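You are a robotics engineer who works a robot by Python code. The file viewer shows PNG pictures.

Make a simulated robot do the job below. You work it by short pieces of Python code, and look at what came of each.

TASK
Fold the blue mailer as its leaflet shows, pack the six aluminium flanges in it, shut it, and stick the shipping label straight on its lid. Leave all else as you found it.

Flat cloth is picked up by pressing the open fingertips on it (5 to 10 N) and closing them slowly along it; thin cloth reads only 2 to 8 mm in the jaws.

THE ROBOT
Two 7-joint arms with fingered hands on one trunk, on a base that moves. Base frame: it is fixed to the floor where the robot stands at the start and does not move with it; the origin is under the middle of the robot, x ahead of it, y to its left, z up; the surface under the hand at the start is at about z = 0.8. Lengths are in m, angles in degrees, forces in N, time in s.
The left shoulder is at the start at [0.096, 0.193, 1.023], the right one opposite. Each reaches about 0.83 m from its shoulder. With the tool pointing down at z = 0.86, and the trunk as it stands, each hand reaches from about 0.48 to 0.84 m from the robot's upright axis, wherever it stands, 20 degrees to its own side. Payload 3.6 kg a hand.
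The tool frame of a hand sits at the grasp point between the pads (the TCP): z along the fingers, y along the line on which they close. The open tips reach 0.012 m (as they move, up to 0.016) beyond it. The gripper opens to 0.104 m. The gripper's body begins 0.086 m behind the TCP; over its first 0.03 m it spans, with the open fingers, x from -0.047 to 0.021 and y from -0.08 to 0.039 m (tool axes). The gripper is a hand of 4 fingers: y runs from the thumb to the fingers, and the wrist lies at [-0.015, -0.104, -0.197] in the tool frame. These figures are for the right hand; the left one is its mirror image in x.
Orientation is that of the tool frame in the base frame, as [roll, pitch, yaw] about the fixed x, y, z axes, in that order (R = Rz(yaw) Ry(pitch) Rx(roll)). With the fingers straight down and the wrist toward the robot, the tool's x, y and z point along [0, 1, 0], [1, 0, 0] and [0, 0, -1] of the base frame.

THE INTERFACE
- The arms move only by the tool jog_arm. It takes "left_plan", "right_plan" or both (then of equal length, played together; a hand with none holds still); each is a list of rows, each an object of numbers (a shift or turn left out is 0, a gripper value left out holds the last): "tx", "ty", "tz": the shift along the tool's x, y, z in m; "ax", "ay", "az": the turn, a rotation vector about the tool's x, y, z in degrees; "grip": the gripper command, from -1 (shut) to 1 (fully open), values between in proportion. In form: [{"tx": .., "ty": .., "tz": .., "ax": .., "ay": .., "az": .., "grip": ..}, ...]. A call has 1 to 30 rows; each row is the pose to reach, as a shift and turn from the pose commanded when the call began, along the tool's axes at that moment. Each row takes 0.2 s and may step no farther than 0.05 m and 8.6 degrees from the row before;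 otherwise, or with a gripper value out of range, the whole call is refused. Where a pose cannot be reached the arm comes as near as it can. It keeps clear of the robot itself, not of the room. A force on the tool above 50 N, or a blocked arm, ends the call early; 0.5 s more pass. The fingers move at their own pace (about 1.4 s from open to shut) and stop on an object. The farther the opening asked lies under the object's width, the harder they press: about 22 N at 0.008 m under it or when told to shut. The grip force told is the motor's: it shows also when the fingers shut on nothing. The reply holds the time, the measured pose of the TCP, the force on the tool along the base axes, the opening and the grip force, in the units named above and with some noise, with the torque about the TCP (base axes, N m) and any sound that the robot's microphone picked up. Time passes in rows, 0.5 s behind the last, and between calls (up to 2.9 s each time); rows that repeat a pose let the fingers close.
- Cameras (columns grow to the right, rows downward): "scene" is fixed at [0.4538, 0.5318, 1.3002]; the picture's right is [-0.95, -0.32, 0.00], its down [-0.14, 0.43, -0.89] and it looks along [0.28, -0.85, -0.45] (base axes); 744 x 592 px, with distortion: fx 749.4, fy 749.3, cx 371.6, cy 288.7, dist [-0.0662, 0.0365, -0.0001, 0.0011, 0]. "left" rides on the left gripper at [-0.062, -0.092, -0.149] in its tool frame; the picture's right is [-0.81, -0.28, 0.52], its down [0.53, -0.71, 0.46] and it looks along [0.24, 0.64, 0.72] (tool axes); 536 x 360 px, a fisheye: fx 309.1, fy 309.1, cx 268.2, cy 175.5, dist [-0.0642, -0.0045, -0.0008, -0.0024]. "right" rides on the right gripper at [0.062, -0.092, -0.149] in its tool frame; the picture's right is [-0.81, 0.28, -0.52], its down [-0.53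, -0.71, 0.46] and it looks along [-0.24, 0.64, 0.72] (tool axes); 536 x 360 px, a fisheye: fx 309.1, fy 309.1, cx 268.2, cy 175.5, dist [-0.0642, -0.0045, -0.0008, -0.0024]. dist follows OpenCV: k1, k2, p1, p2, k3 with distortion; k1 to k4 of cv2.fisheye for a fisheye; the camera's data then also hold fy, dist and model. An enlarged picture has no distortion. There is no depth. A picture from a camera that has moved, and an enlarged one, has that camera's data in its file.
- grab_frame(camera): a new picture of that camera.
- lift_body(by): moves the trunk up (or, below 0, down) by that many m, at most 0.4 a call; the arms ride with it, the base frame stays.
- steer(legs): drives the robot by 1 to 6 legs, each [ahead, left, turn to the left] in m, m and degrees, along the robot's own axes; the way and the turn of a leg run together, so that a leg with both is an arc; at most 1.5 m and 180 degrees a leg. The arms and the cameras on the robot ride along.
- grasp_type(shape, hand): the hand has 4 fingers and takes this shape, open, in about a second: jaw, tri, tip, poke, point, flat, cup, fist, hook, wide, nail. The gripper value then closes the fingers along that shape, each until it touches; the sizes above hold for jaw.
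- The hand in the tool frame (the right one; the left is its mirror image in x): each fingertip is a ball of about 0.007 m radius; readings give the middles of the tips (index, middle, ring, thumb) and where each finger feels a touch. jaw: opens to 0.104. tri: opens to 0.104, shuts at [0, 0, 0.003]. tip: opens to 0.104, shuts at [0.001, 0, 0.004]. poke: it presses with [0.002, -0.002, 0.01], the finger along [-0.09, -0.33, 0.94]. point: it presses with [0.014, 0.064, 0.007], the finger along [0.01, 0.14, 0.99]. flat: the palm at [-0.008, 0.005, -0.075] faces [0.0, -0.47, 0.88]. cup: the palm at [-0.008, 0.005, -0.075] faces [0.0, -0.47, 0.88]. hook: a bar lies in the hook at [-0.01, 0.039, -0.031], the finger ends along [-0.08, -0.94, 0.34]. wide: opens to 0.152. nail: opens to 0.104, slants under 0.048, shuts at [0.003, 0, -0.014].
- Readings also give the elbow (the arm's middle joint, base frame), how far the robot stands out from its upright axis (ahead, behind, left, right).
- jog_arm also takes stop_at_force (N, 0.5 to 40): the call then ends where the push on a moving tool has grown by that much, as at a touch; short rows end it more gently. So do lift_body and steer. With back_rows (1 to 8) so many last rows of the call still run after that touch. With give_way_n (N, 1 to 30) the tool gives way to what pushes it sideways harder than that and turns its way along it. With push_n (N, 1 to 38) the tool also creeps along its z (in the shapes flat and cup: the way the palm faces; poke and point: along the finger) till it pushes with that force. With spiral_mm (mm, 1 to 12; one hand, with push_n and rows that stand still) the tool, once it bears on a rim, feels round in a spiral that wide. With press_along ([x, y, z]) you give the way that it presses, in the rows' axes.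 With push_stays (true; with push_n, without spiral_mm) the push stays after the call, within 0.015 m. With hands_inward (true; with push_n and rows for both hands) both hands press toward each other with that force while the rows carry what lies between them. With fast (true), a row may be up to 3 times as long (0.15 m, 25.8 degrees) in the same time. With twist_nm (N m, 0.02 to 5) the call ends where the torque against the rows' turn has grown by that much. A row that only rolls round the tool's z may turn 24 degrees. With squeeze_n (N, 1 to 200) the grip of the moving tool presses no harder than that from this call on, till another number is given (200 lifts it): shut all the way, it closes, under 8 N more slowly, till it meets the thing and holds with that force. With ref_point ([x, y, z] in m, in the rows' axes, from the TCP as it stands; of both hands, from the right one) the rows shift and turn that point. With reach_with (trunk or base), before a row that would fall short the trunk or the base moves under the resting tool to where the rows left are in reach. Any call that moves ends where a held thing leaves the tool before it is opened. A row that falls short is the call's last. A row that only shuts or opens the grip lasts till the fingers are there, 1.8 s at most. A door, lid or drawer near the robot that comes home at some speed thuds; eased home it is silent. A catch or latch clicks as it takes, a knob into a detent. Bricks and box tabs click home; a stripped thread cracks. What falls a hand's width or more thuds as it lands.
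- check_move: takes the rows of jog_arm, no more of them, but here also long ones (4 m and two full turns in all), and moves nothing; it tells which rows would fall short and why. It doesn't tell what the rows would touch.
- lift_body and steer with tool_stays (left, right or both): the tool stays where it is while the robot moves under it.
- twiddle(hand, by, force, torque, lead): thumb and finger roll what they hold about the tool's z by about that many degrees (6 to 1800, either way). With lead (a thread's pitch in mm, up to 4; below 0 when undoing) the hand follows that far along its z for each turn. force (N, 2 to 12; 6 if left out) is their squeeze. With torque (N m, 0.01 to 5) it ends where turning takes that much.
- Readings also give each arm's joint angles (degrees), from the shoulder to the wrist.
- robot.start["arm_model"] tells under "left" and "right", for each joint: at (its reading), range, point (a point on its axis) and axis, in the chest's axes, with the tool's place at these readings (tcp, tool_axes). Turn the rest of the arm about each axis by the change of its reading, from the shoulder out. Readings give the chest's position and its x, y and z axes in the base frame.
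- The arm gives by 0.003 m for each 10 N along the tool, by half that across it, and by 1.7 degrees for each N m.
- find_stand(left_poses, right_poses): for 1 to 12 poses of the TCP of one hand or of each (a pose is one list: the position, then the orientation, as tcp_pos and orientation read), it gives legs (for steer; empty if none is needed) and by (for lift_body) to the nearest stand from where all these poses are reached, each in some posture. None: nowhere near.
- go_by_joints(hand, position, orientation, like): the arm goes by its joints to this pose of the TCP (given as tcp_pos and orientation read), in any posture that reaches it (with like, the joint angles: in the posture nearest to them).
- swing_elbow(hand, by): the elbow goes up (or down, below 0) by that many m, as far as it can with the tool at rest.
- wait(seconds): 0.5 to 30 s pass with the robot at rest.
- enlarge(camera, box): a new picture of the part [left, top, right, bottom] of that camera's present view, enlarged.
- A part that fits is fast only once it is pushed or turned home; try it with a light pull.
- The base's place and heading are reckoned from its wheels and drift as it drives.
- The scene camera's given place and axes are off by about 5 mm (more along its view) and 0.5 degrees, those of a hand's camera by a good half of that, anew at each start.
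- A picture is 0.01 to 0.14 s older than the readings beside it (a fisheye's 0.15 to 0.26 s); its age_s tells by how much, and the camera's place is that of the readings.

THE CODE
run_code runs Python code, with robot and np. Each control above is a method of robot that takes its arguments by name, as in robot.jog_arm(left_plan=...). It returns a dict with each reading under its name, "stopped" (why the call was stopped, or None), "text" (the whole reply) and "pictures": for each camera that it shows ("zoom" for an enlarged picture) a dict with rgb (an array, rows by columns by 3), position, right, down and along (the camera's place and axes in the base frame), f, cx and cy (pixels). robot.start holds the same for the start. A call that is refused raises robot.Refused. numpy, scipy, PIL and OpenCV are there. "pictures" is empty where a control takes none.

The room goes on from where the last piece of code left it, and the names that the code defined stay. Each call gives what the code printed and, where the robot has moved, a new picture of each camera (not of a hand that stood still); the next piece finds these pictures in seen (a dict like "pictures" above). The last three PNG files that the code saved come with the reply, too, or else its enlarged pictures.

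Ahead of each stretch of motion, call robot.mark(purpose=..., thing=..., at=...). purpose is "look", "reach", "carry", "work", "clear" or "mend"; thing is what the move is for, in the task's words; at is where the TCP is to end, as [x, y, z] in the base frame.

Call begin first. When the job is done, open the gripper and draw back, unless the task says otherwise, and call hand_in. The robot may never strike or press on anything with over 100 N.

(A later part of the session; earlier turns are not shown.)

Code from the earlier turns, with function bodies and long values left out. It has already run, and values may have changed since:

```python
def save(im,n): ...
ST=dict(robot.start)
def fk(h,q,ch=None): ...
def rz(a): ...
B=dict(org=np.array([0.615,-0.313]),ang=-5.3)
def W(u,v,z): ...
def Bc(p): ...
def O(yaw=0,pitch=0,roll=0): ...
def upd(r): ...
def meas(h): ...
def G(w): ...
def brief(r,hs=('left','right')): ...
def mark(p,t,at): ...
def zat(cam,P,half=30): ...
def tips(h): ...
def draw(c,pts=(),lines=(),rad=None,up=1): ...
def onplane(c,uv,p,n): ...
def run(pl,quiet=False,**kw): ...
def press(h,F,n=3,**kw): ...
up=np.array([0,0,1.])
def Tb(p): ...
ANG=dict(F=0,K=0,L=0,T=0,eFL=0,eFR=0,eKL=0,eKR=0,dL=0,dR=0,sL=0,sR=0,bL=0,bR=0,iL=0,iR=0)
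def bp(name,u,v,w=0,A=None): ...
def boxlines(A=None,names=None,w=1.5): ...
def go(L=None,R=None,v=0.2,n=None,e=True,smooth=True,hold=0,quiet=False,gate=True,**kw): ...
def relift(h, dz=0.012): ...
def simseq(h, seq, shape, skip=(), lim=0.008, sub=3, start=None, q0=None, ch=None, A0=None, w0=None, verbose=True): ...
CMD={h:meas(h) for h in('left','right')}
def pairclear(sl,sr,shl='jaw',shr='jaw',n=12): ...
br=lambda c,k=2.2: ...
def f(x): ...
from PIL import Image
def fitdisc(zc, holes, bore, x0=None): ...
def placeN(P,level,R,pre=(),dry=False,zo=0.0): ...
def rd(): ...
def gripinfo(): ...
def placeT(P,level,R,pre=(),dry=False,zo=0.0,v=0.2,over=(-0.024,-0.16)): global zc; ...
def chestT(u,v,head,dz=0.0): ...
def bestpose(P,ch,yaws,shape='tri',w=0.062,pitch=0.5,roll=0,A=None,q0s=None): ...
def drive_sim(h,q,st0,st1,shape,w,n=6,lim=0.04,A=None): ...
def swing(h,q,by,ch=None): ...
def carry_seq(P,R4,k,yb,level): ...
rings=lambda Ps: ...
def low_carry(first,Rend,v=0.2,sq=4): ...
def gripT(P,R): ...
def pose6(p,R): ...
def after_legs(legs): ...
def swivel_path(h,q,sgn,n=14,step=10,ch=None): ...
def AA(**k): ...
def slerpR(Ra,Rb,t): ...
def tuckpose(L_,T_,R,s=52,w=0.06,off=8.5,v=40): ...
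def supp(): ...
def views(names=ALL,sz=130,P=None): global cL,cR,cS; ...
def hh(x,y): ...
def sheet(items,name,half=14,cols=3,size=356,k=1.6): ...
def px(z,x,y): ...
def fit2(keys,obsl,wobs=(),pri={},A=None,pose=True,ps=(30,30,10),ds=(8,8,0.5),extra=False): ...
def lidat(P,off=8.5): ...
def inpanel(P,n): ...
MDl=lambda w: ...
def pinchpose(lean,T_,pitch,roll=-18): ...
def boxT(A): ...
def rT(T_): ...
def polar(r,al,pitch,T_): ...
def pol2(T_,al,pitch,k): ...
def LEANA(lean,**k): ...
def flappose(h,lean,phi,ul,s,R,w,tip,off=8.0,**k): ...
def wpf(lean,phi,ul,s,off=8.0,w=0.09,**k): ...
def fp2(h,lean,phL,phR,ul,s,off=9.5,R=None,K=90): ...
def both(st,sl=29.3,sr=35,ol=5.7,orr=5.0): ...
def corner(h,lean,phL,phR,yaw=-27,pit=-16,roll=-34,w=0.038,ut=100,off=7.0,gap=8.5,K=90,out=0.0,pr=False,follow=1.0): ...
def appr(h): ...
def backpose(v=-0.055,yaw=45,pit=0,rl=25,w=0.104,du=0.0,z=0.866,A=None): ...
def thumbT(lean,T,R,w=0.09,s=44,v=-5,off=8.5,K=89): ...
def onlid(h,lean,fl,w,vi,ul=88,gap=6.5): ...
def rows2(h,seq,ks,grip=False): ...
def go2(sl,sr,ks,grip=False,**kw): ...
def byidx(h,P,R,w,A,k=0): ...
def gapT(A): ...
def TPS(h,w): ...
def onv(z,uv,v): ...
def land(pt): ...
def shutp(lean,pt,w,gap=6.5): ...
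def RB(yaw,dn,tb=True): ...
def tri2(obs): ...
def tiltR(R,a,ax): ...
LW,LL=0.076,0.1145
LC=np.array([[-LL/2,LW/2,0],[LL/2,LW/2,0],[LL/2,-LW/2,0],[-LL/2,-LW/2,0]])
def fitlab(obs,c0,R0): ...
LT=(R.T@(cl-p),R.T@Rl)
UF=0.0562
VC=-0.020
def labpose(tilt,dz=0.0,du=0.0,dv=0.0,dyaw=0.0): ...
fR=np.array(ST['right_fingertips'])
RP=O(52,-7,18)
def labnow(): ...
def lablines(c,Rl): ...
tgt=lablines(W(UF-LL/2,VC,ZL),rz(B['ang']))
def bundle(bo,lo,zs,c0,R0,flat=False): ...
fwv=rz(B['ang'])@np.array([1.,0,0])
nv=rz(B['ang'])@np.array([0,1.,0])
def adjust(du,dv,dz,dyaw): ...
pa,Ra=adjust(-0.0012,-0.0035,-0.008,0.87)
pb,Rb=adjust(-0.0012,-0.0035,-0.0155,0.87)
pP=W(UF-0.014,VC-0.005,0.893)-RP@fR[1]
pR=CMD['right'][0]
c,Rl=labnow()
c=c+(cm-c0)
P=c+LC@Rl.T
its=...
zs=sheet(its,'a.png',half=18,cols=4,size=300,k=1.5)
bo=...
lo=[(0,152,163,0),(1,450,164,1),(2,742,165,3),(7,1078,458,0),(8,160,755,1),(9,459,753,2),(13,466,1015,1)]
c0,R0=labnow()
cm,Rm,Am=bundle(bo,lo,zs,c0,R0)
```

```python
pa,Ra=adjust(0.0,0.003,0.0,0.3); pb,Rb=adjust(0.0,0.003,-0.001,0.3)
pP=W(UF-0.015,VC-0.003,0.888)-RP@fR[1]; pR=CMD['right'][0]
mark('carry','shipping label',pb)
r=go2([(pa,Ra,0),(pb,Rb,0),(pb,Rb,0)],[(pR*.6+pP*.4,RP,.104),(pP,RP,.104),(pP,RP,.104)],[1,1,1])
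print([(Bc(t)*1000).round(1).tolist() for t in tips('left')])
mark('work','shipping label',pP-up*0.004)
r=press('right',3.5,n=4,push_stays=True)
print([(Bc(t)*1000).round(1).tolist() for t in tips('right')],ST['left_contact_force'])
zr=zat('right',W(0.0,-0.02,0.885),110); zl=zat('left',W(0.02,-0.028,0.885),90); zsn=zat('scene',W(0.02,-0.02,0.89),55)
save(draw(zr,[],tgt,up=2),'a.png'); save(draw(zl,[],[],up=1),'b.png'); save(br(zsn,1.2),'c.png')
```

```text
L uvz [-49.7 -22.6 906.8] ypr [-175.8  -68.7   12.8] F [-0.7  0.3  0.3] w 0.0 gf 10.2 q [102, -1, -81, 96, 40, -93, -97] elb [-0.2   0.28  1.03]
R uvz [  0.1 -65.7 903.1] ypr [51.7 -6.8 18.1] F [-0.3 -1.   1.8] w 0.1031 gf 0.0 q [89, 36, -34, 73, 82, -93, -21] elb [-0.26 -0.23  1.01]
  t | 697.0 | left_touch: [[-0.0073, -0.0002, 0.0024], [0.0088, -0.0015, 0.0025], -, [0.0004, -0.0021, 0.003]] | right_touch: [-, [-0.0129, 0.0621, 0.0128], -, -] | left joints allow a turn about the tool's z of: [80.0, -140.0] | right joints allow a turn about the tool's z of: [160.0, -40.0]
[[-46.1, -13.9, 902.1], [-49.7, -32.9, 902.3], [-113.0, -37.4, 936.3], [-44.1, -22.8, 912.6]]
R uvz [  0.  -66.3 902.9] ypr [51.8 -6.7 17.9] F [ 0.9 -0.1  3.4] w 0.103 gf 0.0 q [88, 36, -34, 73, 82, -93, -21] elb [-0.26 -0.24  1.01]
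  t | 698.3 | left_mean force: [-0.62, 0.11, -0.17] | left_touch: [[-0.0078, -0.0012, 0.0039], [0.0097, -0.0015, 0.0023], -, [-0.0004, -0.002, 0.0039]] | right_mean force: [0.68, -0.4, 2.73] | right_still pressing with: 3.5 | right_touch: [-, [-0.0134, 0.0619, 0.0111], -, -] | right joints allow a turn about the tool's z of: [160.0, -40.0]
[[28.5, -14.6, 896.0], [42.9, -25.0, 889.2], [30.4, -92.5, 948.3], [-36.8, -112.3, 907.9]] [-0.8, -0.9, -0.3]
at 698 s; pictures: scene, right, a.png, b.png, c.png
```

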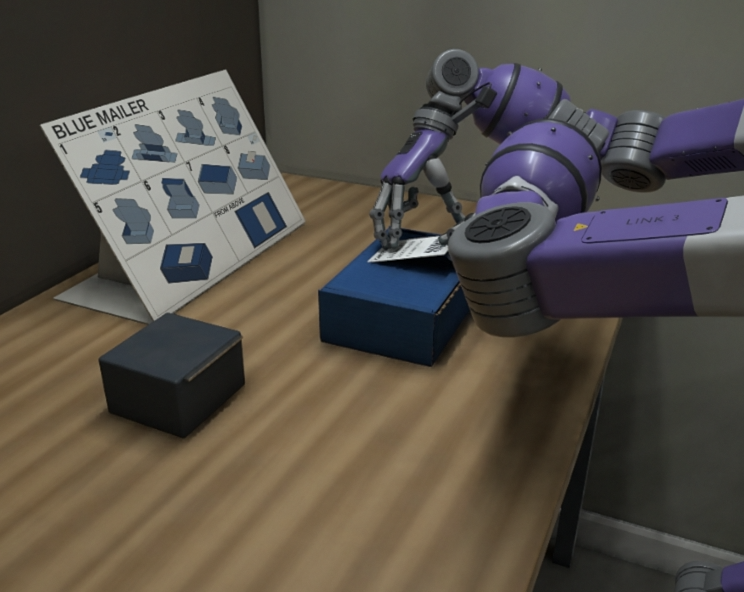

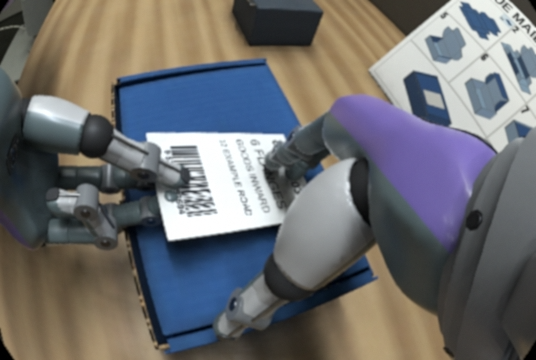

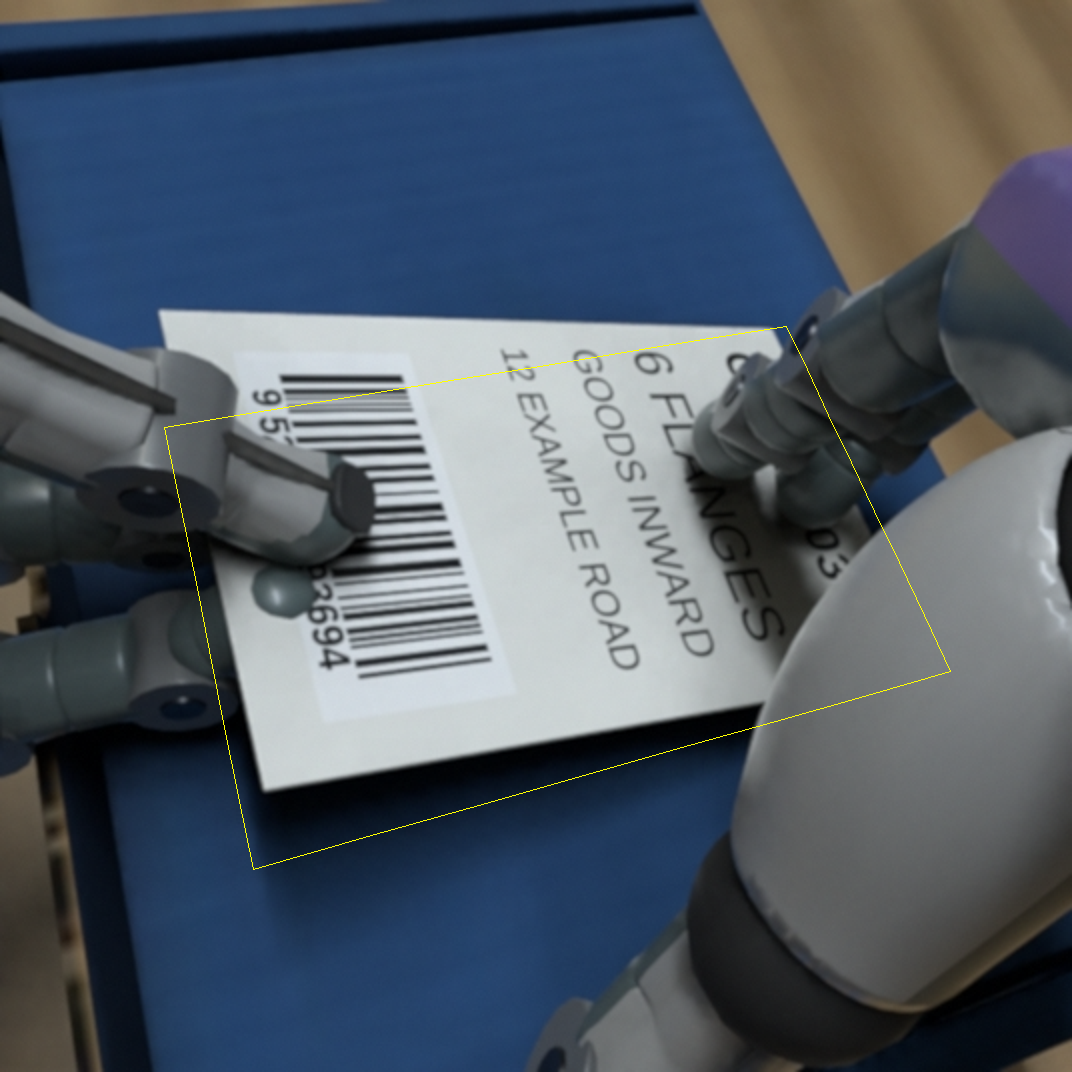

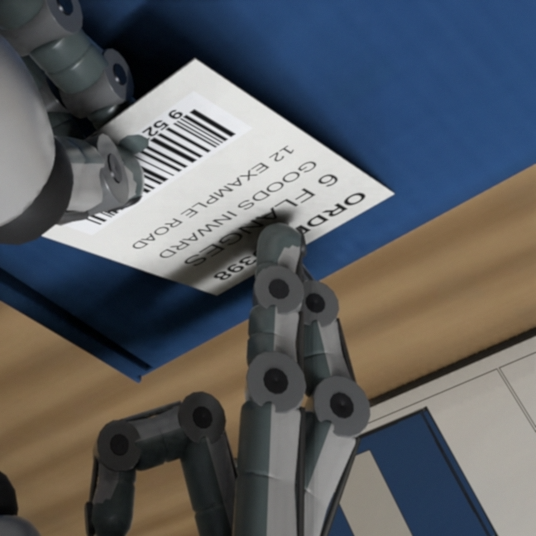

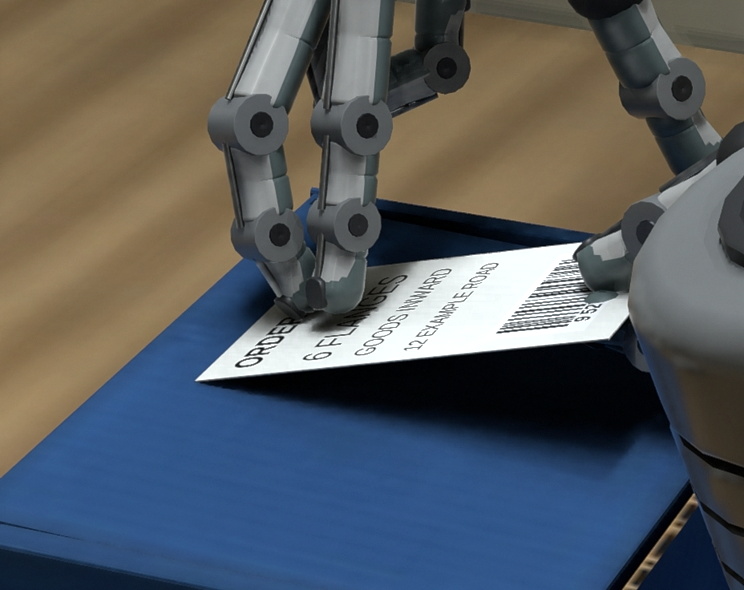

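```python
p,R=CMD['left']
mark('clear','shipping label',p-fwv*0.045)
r=run({'left_plan':[{'grip':G(0.008)}]})
print([(Bc(t)*1000).round(1).tolist() for t in tips('left')])
r=go(L=[(p-fwv*0.008+up*0.001,R),(p-fwv*0.02-up*0.001,R),(p-fwv*0.045+up*0.002,R)],v=0.03,hold=1)
zr=zat('right',W(0.0,-0.02,0.885),130); zl=zat('left',W(0.0,-0.028,0.88),100); zsn=zat('scene',W(0.0,-0.02,0.88),55)
save(draw(zr,[],tgt,up=2),'a.png'); save(draw(zl,[],[],up=1),'b.png'); save(br(zsn,1.2),'c.png')
```

```text
L uvz [-47.7 -20.5 908. ] ypr [-176.1  -68.5   12.7] F [-0.1  1.   5.9] w 0.0075 gf 0.1 q [102, -1, -81, 96, 40, -93, -97] elb [-0.2   0.28  1.03]
  t | 699.8 | left_mean force: [0.23, 0.51, 2.17] | left_touch: [-, [0.0103, 0.0423, -0.0219], -, -] | right_mean force: [0.76, -0.3, 3.52] | right_still pressing with: 3.5 | right_touch: [-, [-0.0131, 0.0622, 0.0107], -, -] | left joints allow a turn about the tool's z of: [80.0, -140.0]
[[-46.2, -12.9, 898.4], [-51.1, -31.1, 900.3], [-110.9, -35.2, 937.7], [-41.0, -20.3, 918.3]]
L uvz [-92.5 -21.4 908.6] ypr [-175.9  -68.6   12.7] F [-0.5  0.2  0.3] w 0.0076 gf 0.0 q [102, -2, -84, 104, 41, -98, -89] elb [-0.2   0.28  1.03]
  t | 702.3 | right_still pressing with: 3.5 | right_touch: [-, [-0.0115, 0.0621, 0.0114], -, -] | left joints allow a turn about the tool's z of: [70.0, -140.0]
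at 702 s; pictures: scene, right, left, a.png, b.png, c.png
```

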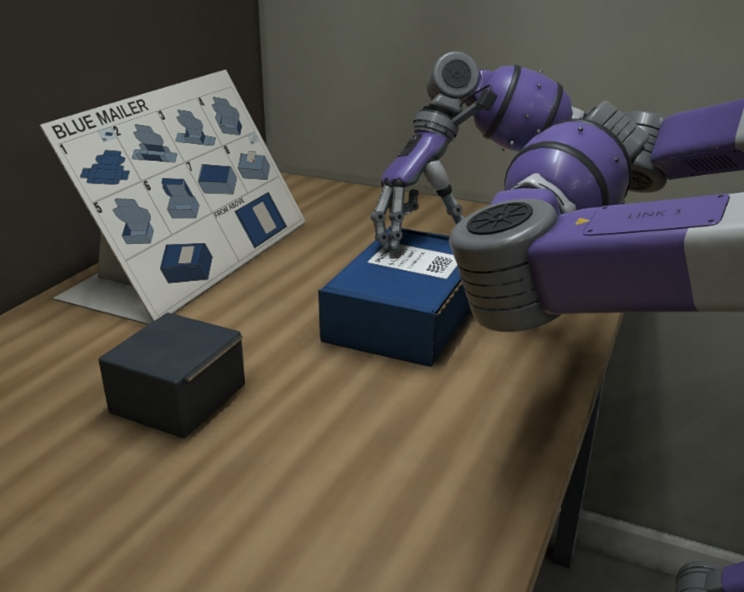

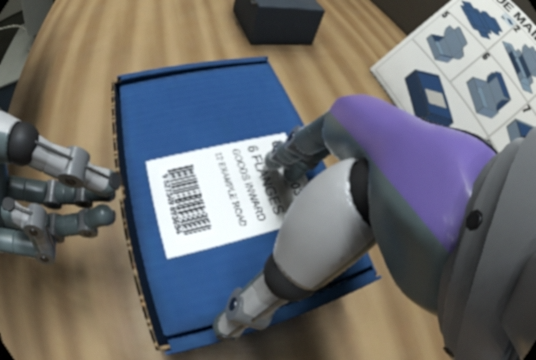

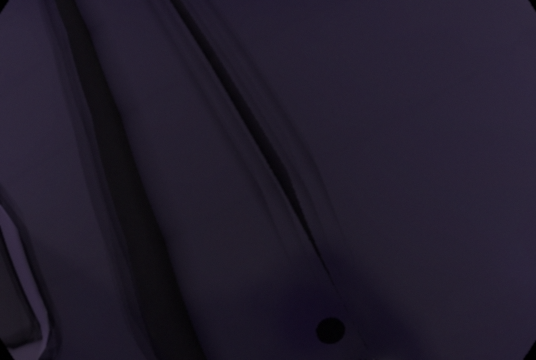

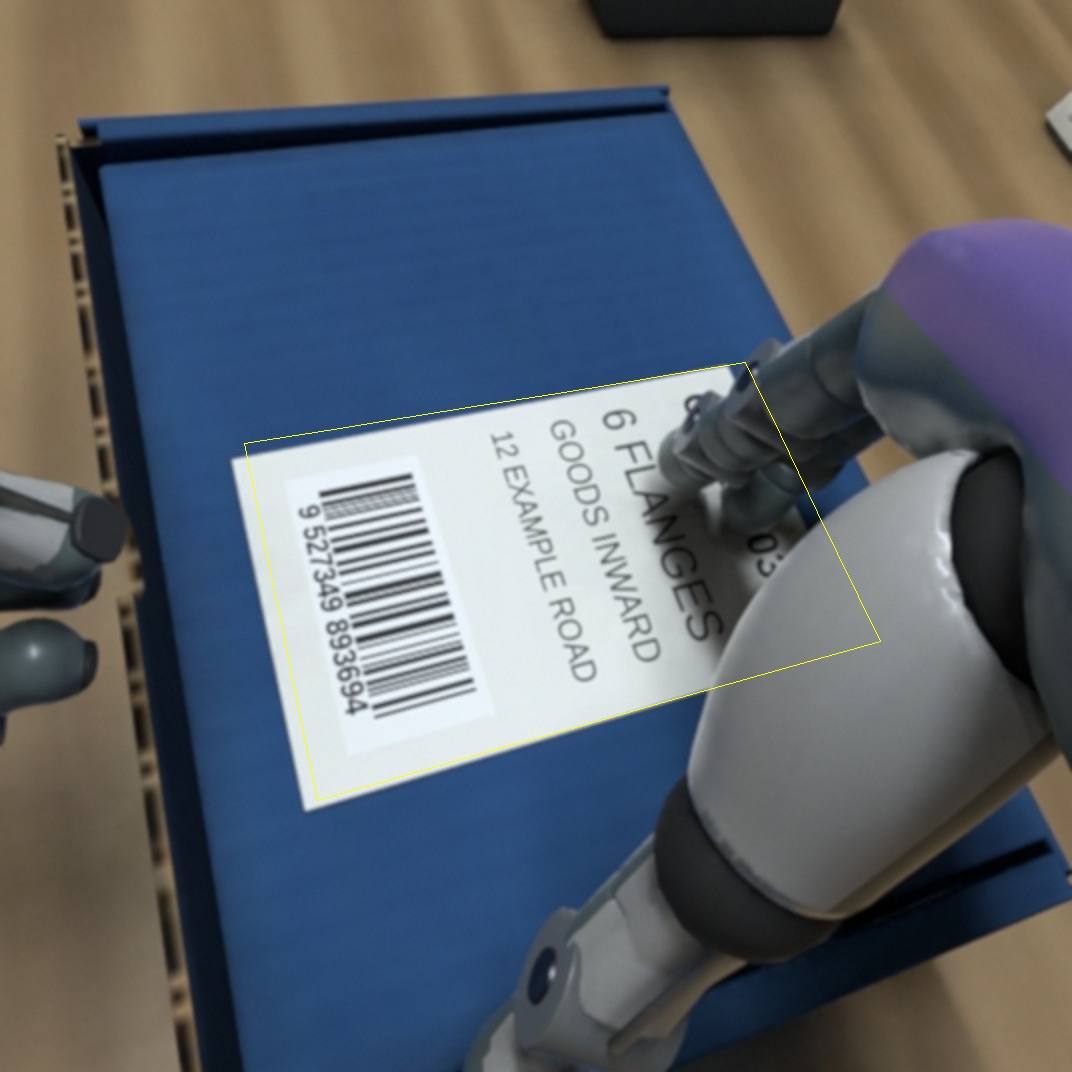

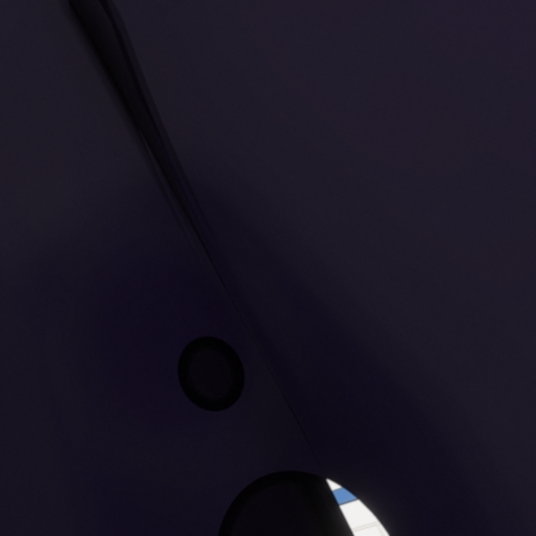

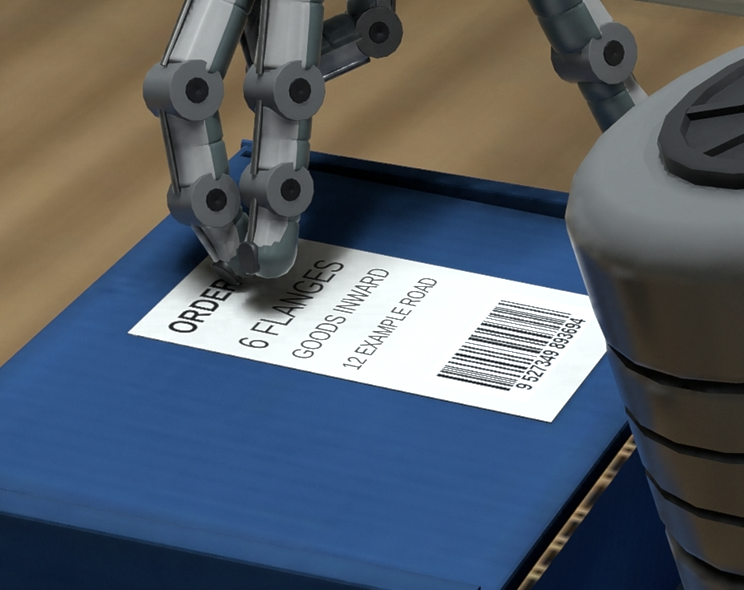

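```python
def onlidp(z,uv): return inpanel(onplane(z,uv,bp('L',220,0,-1.5),boxT(ANG)['L'][:3,2]),'L')[:2]
nl,fl,nr=[onlidp(zr,hh(*x)) for x in[(232,459),(727,366),(305,811)]]; FL,RL_,RR2=[onlidp(zr,hh(*x)) for x in[(101,168),(672,112),(1047,842)]]
print('label',nl,fl,nr,'lid',FL,RL_,RR2)
ang=lambda a,b:np.degrees(np.arctan2((a-b)[1],(a-b)[0])); print('long edge',ang(nl,fl),'lid side',ang(FL,RL_),'short',ang(nl,nr),'lid back',ang(RL_,RR2))
print('centre',(fl+nr)/2,'lid centre',(FL+RR2)/2)
p,R=CMD['left']; Rr=rz(-8)@R
sX=[(p+nv*0.05+up*0.02-fwv*0.003,slerpR(R,Rr,.3),0.012,ANG),(p+nv*0.16+up*0.05-fwv*0.005,slerpR(R,Rr,.7),0.05,ANG),(p+nv*0.27+up*0.075-fwv*0.005,Rr,0.104,ANG)]
simseq('left',sX,'tri',w0=.008,lim=0.02); pR,RR_=meas('right'); print(pairclear(sX,[(pR+up*1e-3,RR_)],'tri','tri'))
```

```text
label [285.   19.2] [170.   20.8] [284.3 -57.3] lid [301.2 109.1] [150.6 112.2] [ 150.7 -105.7]
long edge -0.797107241386443 lid side -1.1792286624955866 short 89.47573952486199 lid back 90.02629452753129
centre [227.15 -18.25] lid centre [225.95   1.7 ]
left ikerr 0.0000 [104, 55, -66, 140, 64, -86, -115] {}
[88, 97, 109, 125, 142, 161, 180, 198, 217, 237, 258, 280]
at 702 s; pictures: none, as the robot has not moved
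```

```python
sX=[(p+nv*0.05+up*0.02,slerpR(R,Rr,.3),0.012,ANG),(p+nv*0.15+up*0.05+fwv*0.012,slerpR(R,Rr,.7),0.05,ANG),(p+nv*0.25+up*0.08+fwv*0.035,Rr,0.104,ANG)]
simseq('left',sX,'tri',w0=.008,lim=0.02)
mark('clear','shipping label',sX[-1][0])
r=go(L=[(x[0],x[1],G(x[2])) for x in sX],v=0.2)
fR=np.array(ST['right_fingertips']); NAIL=np.array([[0.0065,0.0621,0.0108],[-0.012,0.0621,0.0114]])
pR,RR_=meas('right'); print('nails now',[(Bc(pR+RR_@n)*1000).round(1).tolist() for n in NAIL])
RS=O(52,-7,0); print((NAIL@RS.T*1000).round(1),(Bc(pR+RS@NAIL[0])-Bc(pR+RS@NAIL[1])).round(4),(fR[3]@RS.T*1000).round(1))
print('label box',[(Bc(bp('L',*x,-1.5))*1000).round(1).tolist() for x in(nl,fl,nr)])
```

```text
left ikerr 0.0000 [106, 49, -67, 131, 63, -87, -118] {}
L uvz [-58.5 230.4 988.1] ypr [175.8 -68.5  12.7] F [ 0.5  0.7 -0.1] w 0.0796 gf 0.0 q [105, 49, -66, 131, 64, -86, -118] elb [-0.28  0.54  1.08]
  t | 704.4 | right_still pressing with: 3.5 | right_touch: [-, [-0.0132, 0.0619, 0.0111], -, -] | left joints allow a turn about the tool's z of: [120.0, -180.0]
nails now [[27.2, -12.7, 883.8], [40.5, -24.0, 877.5]]
[[ 37.1  48.  -18.3]
 [ 50.4  35.1 -18.9]] [-0.0145  0.0114  0.0006] [-40.7 -42.5   5.3]
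label box [[-61.4, 19.2, 872.2], [53.6, 20.8, 874.7], [-60.7, -57.3, 872.3]]
at 705 s; pictures: scene, left
```

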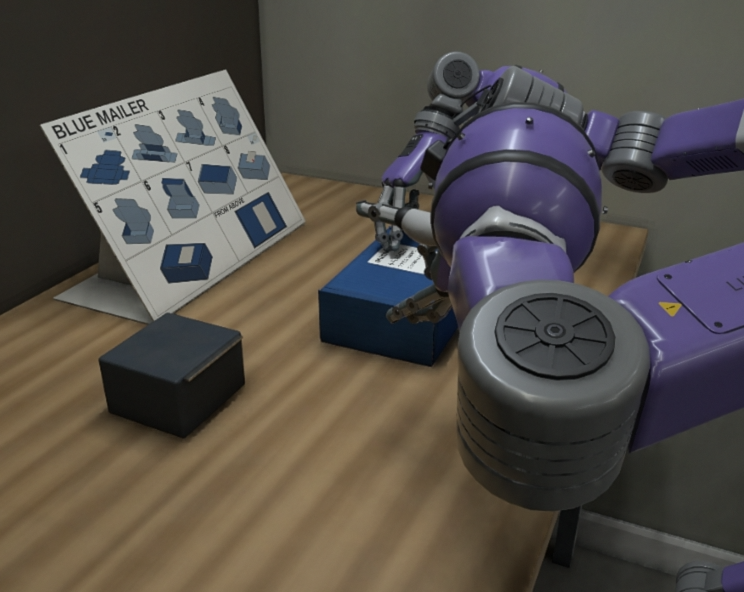

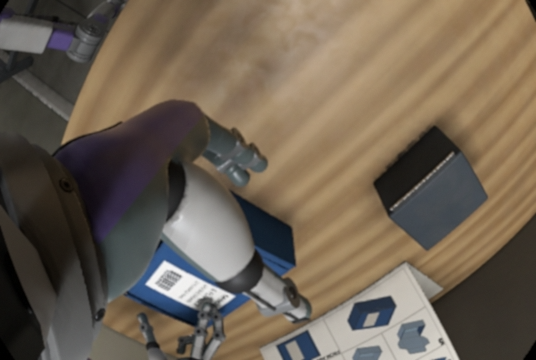

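```python
RS=O(52,-7,1)
def rub(u,v,R=None): 
    R=RS if R is None else R; return (W(u,v,0.8775-0.012*(0.0405-u))-R@NAIL[1],R,.104,ANG)
CMD['right']=meas('right')
s1=[rub(0.0405,-0.024),rub(0.0405,-0.024),rub(0.002,-0.024),rub(-0.037,-0.024)]
s2=[rub(-0.037,0.0),rub(0.043,0.0),rub(0.043,-0.048),rub(-0.037,-0.048)]
simseq('right',s1+s2,'tri',lim=0.012,skip=('index','middle'))
mark('work','shipping label',s1[-1][0])
dn=[float(x) for x in CMD['right'][1].T@np.array([0,0,-1.])]
r=go2(None,s1,[3,3,4,4],push_n=9,press_along=dn,push_stays=True)
print([(Bc(meas('right')[0]+meas('right')[1]@n)*1000).round(1).tolist() for n in NAIL])
zr=zat('right',W(0.0,-0.02,0.877),130); save(draw(zr,[],[np.array([bp('L',*x,-1.5) for x in(fl,nl,nr)])]+boxlines(ANG,['L']),up=2),'a.png')
```

```text
right ikerr 0.0000 [72, 53, -30, 110, 76, -85, -12] {}
R uvz [-76.2 -63.2 891.7] ypr [51.9 -5.   0.2] F [ 5.4  0.6 15.2] w 0.103 gf 0.1 q [72, 50, -32, 111, 73, -84, -10] elb [-0.33 -0.3   0.98]
  t | 708.3 | right_still pressing with: 9 | right_touch: [-, [-0.0121, 0.0621, 0.011], -, -] | right joints allow a turn about the tool's z of: [180.0, -170.0]
[[-43.7, -11.3, 875.6], [-29.2, -22.7, 874.9]]
at 708 s; pictures: scene, right, left, a.png
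```

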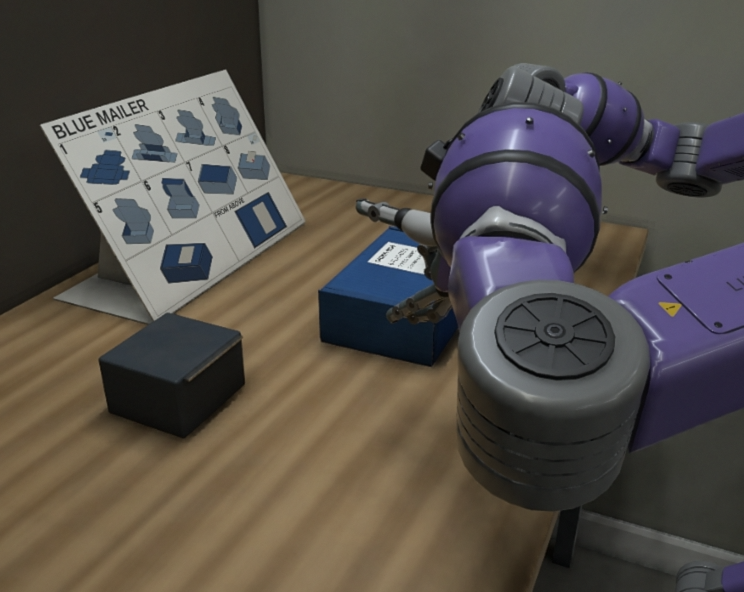

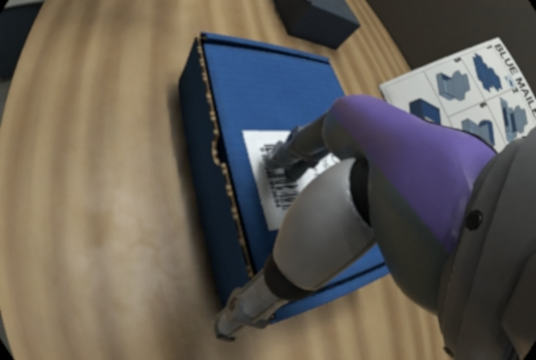

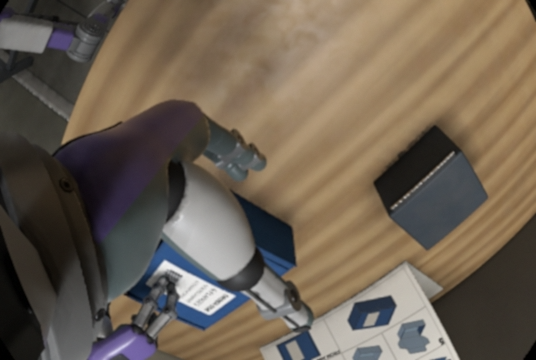

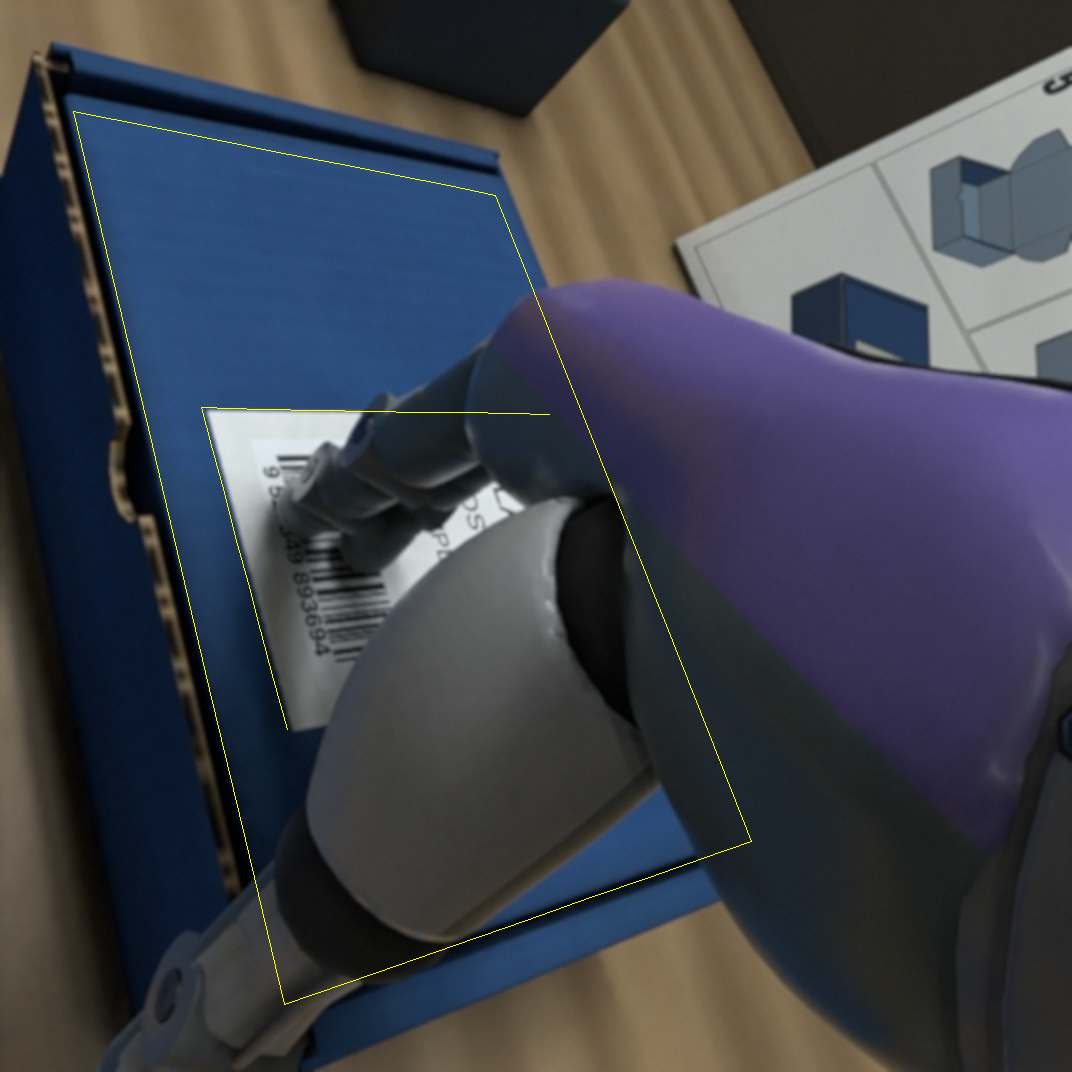

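```python
p,R=CMD['right']
s2=[(p+fwv*du+nv*dv+up*0.02*du,R,.104) for du,dv in[(0.0,0.024),(0.040,0.025),(0.080,0.024),(0.081,0.0),(0.080,-0.026),(0.040,-0.027),(-0.001,-0.026)]]
mark('work','shipping label',s2[-1][0])
dn=[float(x) for x in R.T@np.array([0,0,-1.])]
r=go2(None,s2,[3,3,4,2,3,3,4],push_n=8,press_along=dn)
print([(Bc(meas('right')[0]+meas('right')[1]@n)*1000).round(1).tolist() for n in NAIL])
zr=zat('right',W(0.0,-0.02,0.877),130); save(draw(zr,[],[np.array([bp('L',*x,-1.5) for x in(fl,nl,nr)])]+boxlines(ANG,['L']),up=2),'a.png')
```

```text
R uvz [-79.3 -90.1 894.2] ypr [51.7 -6.6  0.5] F [ 1.8 -0.   6. ] w 0.1029 gf 0.1 q [72, 52, -29, 110, 76, -85, -13] elb [-0.34 -0.31  0.99]
  t | 713.2 | right_touch: [-, [-0.0123, 0.0619, 0.0113], -, -] | right joints allow a turn about the tool's z of: [170.0, -160.0]
[[-47.0, -38.5, 876.4], [-32.5, -50.1, 875.6]]
at 713 s; pictures: scene, right, a.png
```

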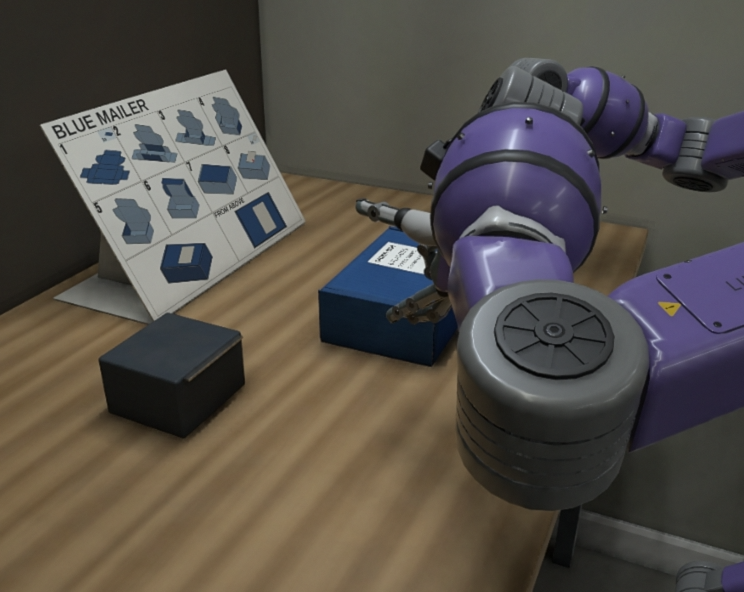

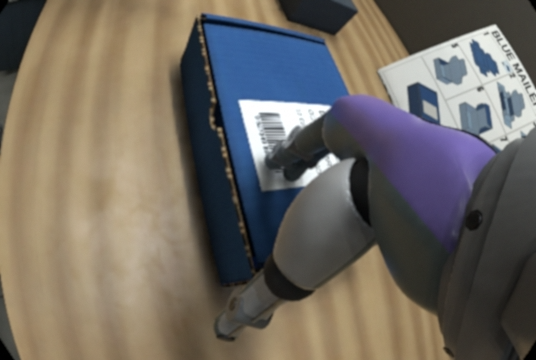

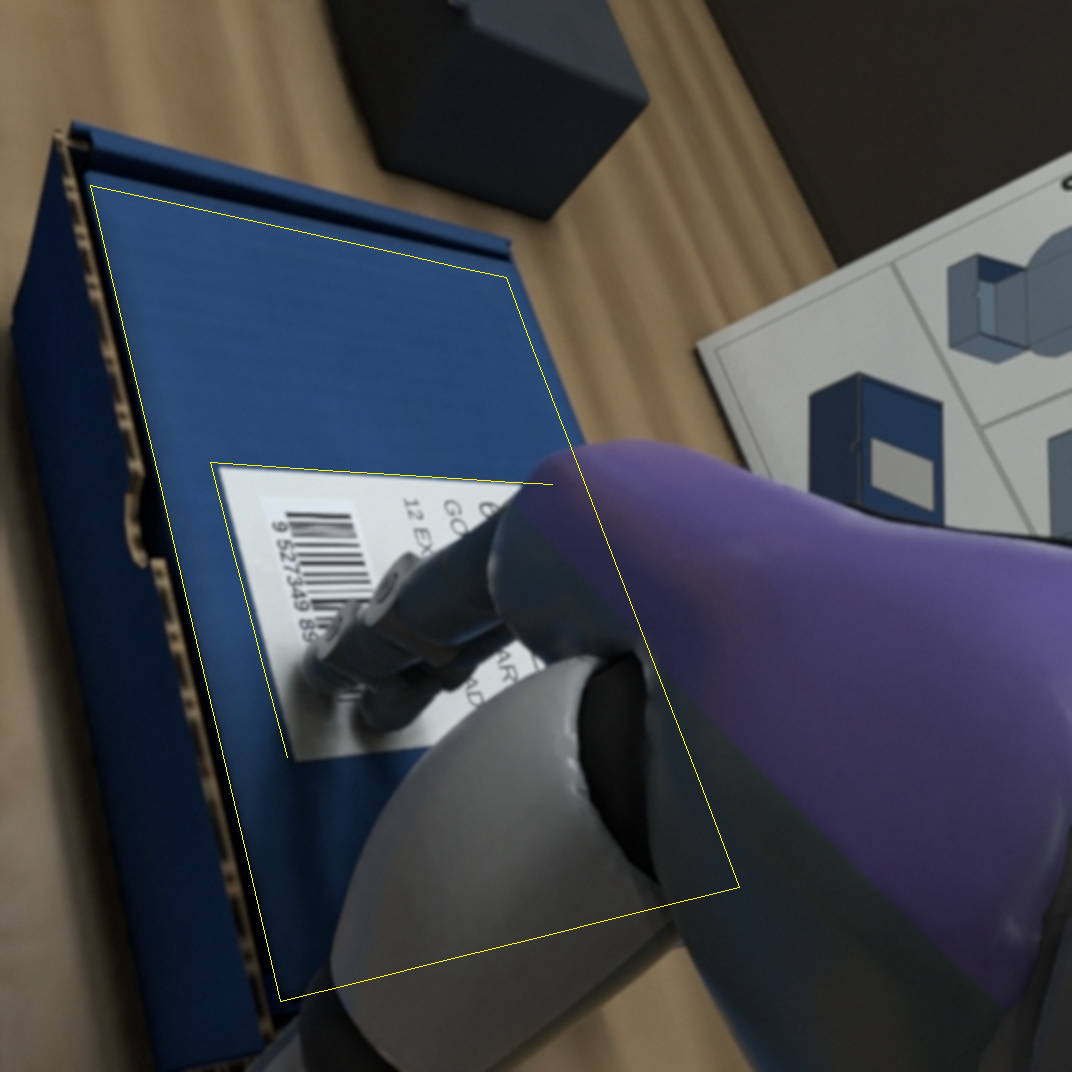

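```python
relift('right'); p,R=CMD['right']
sE=[(p+up*0.03,R,.104,ANG),(W(-0.055,-0.14,0.975),O(48,-5,8),.104,ANG),(W(-0.03,-0.20,1.0),O(45,-3,14),.104,ANG)]
q,_,_=simseq('right',sE,'tri',lim=0.03); print(Tb(fk('right',q)[2][3]).round(2))
mark('clear','blue mailer',sE[-1][0])
r=go(R=[x[:2] for x in sE],v=0.16,hold=1)
r=upd(robot.wait(seconds=3)); brief(r,['left','right'])
zr=zat('right',W(0.0,0.0,0.86),105); zl=zat('left',W(0.0,0.0,0.87),70); zsn=zat('scene',W(0.0,0.02,0.86),85)
save(draw(zr,[],[],up=2),'a.png'); save(draw(zl,[],[],up=1),'b.png'); save(br(zsn,1.3),'c.png')
```

```text
right ikerr 0.0000 [91, 52, -24, 76, 89, -101, -24] {'index/F': (29, 0.3), 'index/L': (15, 0.3), 'middle/L': (13, 0.3), 'index/T': (25, 0.3)}
[-0.23 -0.35  1.05]
R uvz [ -28.7 -200.5  996.6] ypr [45.3 -3.7 14.4] F [-0.2  0.3  0.3] w 0.1028 gf 0.0 q [91, 51, -24, 75, 88, -101, -24] elb [-0.3  -0.3   1.05]
  t | 715.1 | right joints allow a turn about the tool's z of: [170.0, -40.0]
L uvz [-57.9 230.2 988. ] ypr [175.9 -68.5  12.7] F [ 0.5 -0.1  0. ] w 0.103 gf 0.1 q [105, 49, -66, 131, 63, -87, -118] elb [-0.28  0.53  1.08]
R uvz [ -28.7 -200.5  996.3] ypr [45.1 -3.7 14.3] F [-0.7 -0.2 -0.1] w 0.1028 gf 0.1 q [91, 51, -24, 75, 88, -101, -24] elb [-0.3  -0.3   1.05]
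  t | 718.1 | left_mean force: [-0.08, 0.13, -0.1] | right_mean force: [-0.01, -0.08, -0.21]
at 718 s; pictures: scene, right, a.png, b.png, c.png
```

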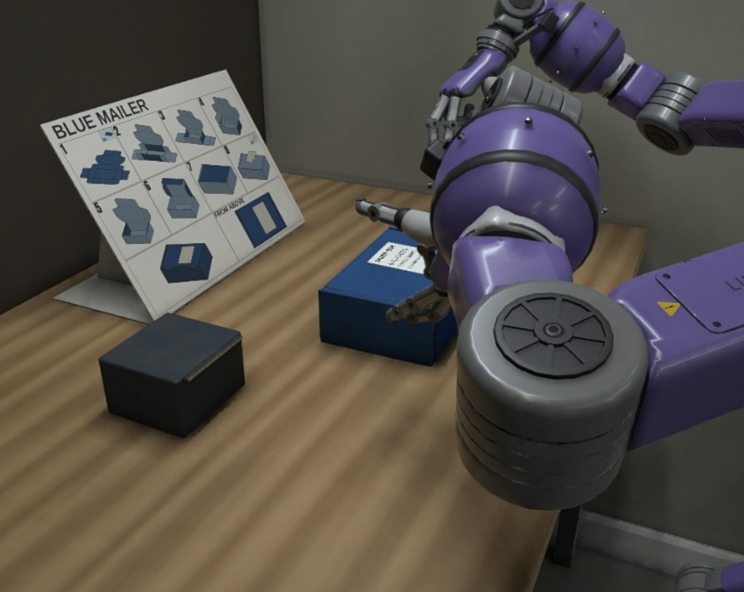

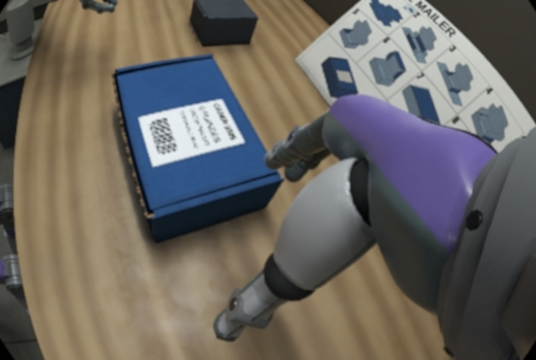

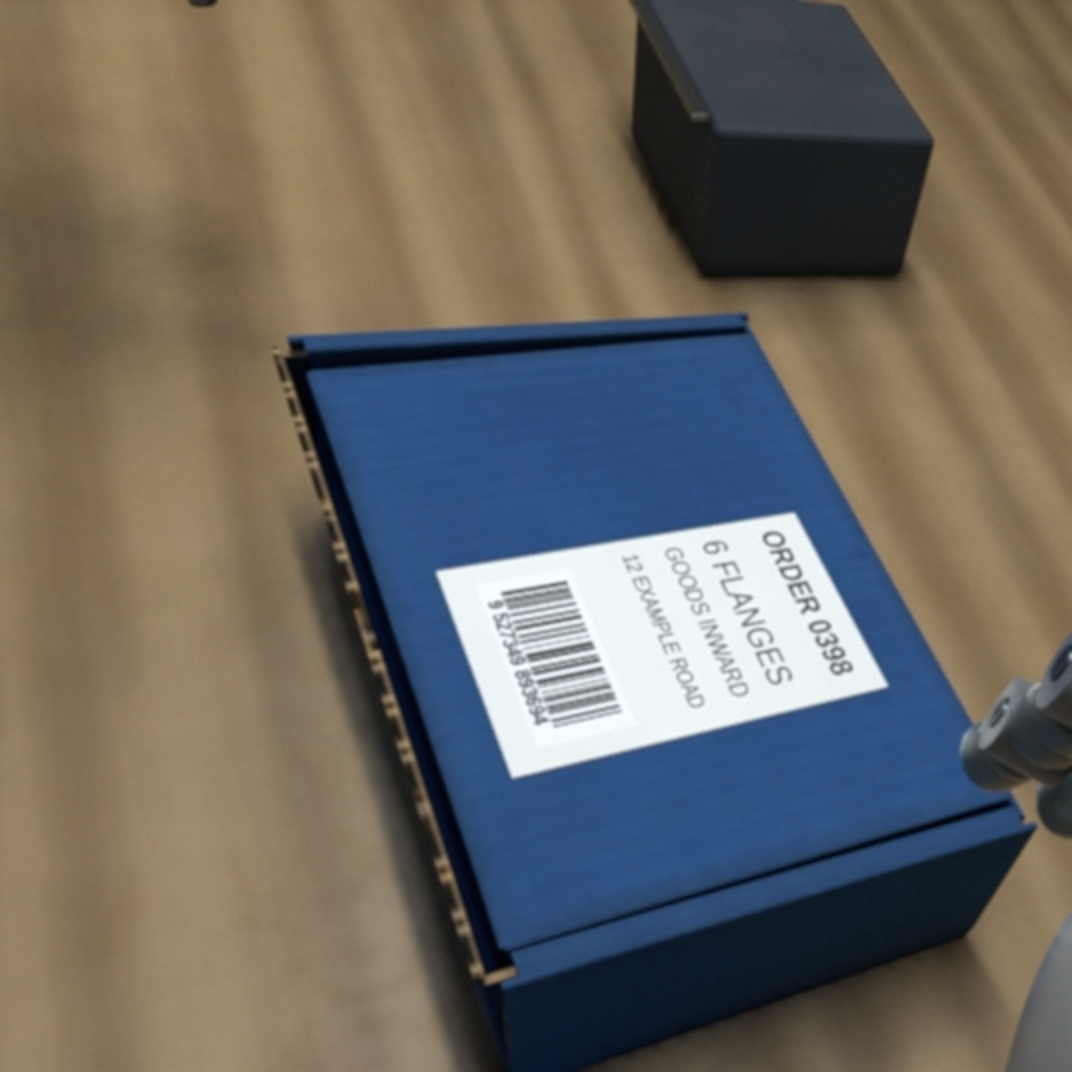

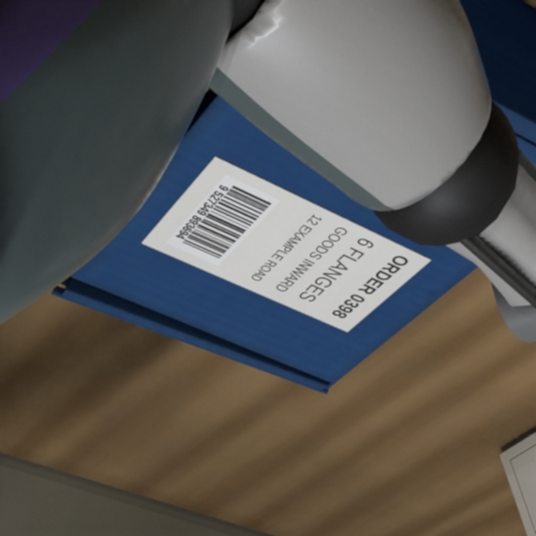

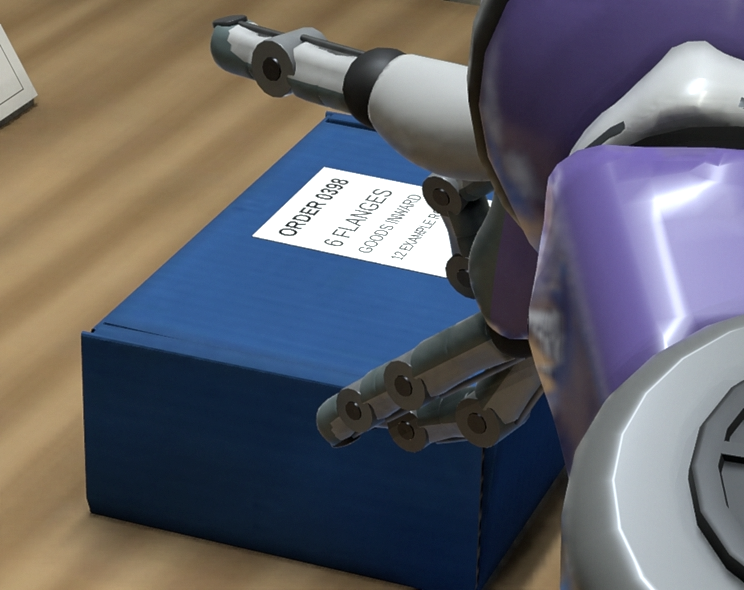

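```python
import cv2
H=cv2.getPerspectiveTransform(np.float32([(307,370),(751,334),(1012,796),(502,949)]),np.float32([(-75,107),(75,107),(75,-107),(-75,-107)]))
Q=cv2.perspectiveTransform(np.float32([[(437,570),(795,513),(887,686),(512,778)]]),H)[0]
print(Q.round(1),'centre',Q.mean(0).round(1),'skew',np.degrees(np.arctan2(*((Q[1]-Q[0])+(Q[2]-Q[3]))[::-1])).round(2),np.degrees(np.arctan2(*((Q[0]-Q[3])+(Q[1]-Q[2])))).round(2))
s0=robot.start['pictures']['scene']['rgb']; s1=robot.grab_frame(camera='scene')['pictures']['scene']['rgb']
Image.fromarray(np.hstack([s0[50:450,20:330],s1[50:450,20:330]])).resize((1240,800)).save('a.png')
```

```text
[[-58.8  16.9]
 [ 55.4  17.3]
 [ 55.  -58.2]
 [-59.  -59.2]] centre [ -1.9 -20.8] skew 0.35 0.22
at 718 s; pictures: a.png
```

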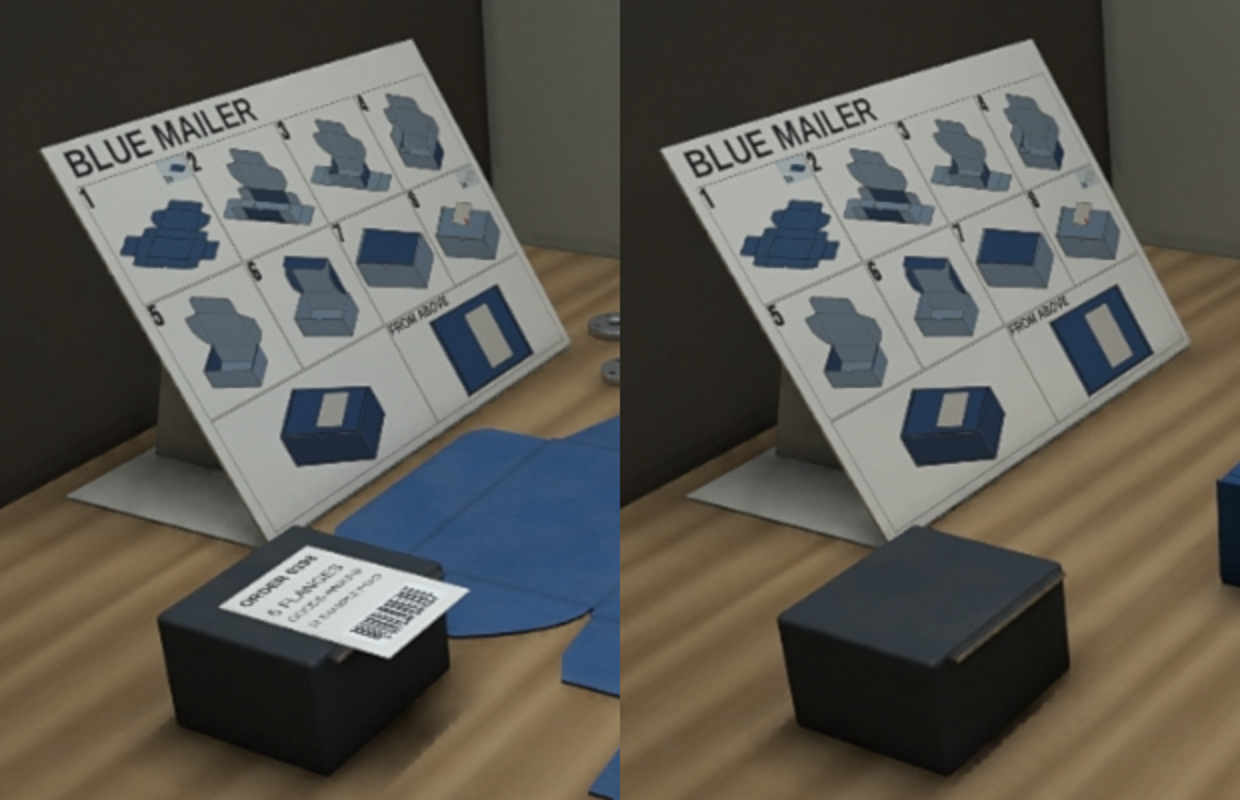

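Request:
hand_in()

```text
Handed in.
```

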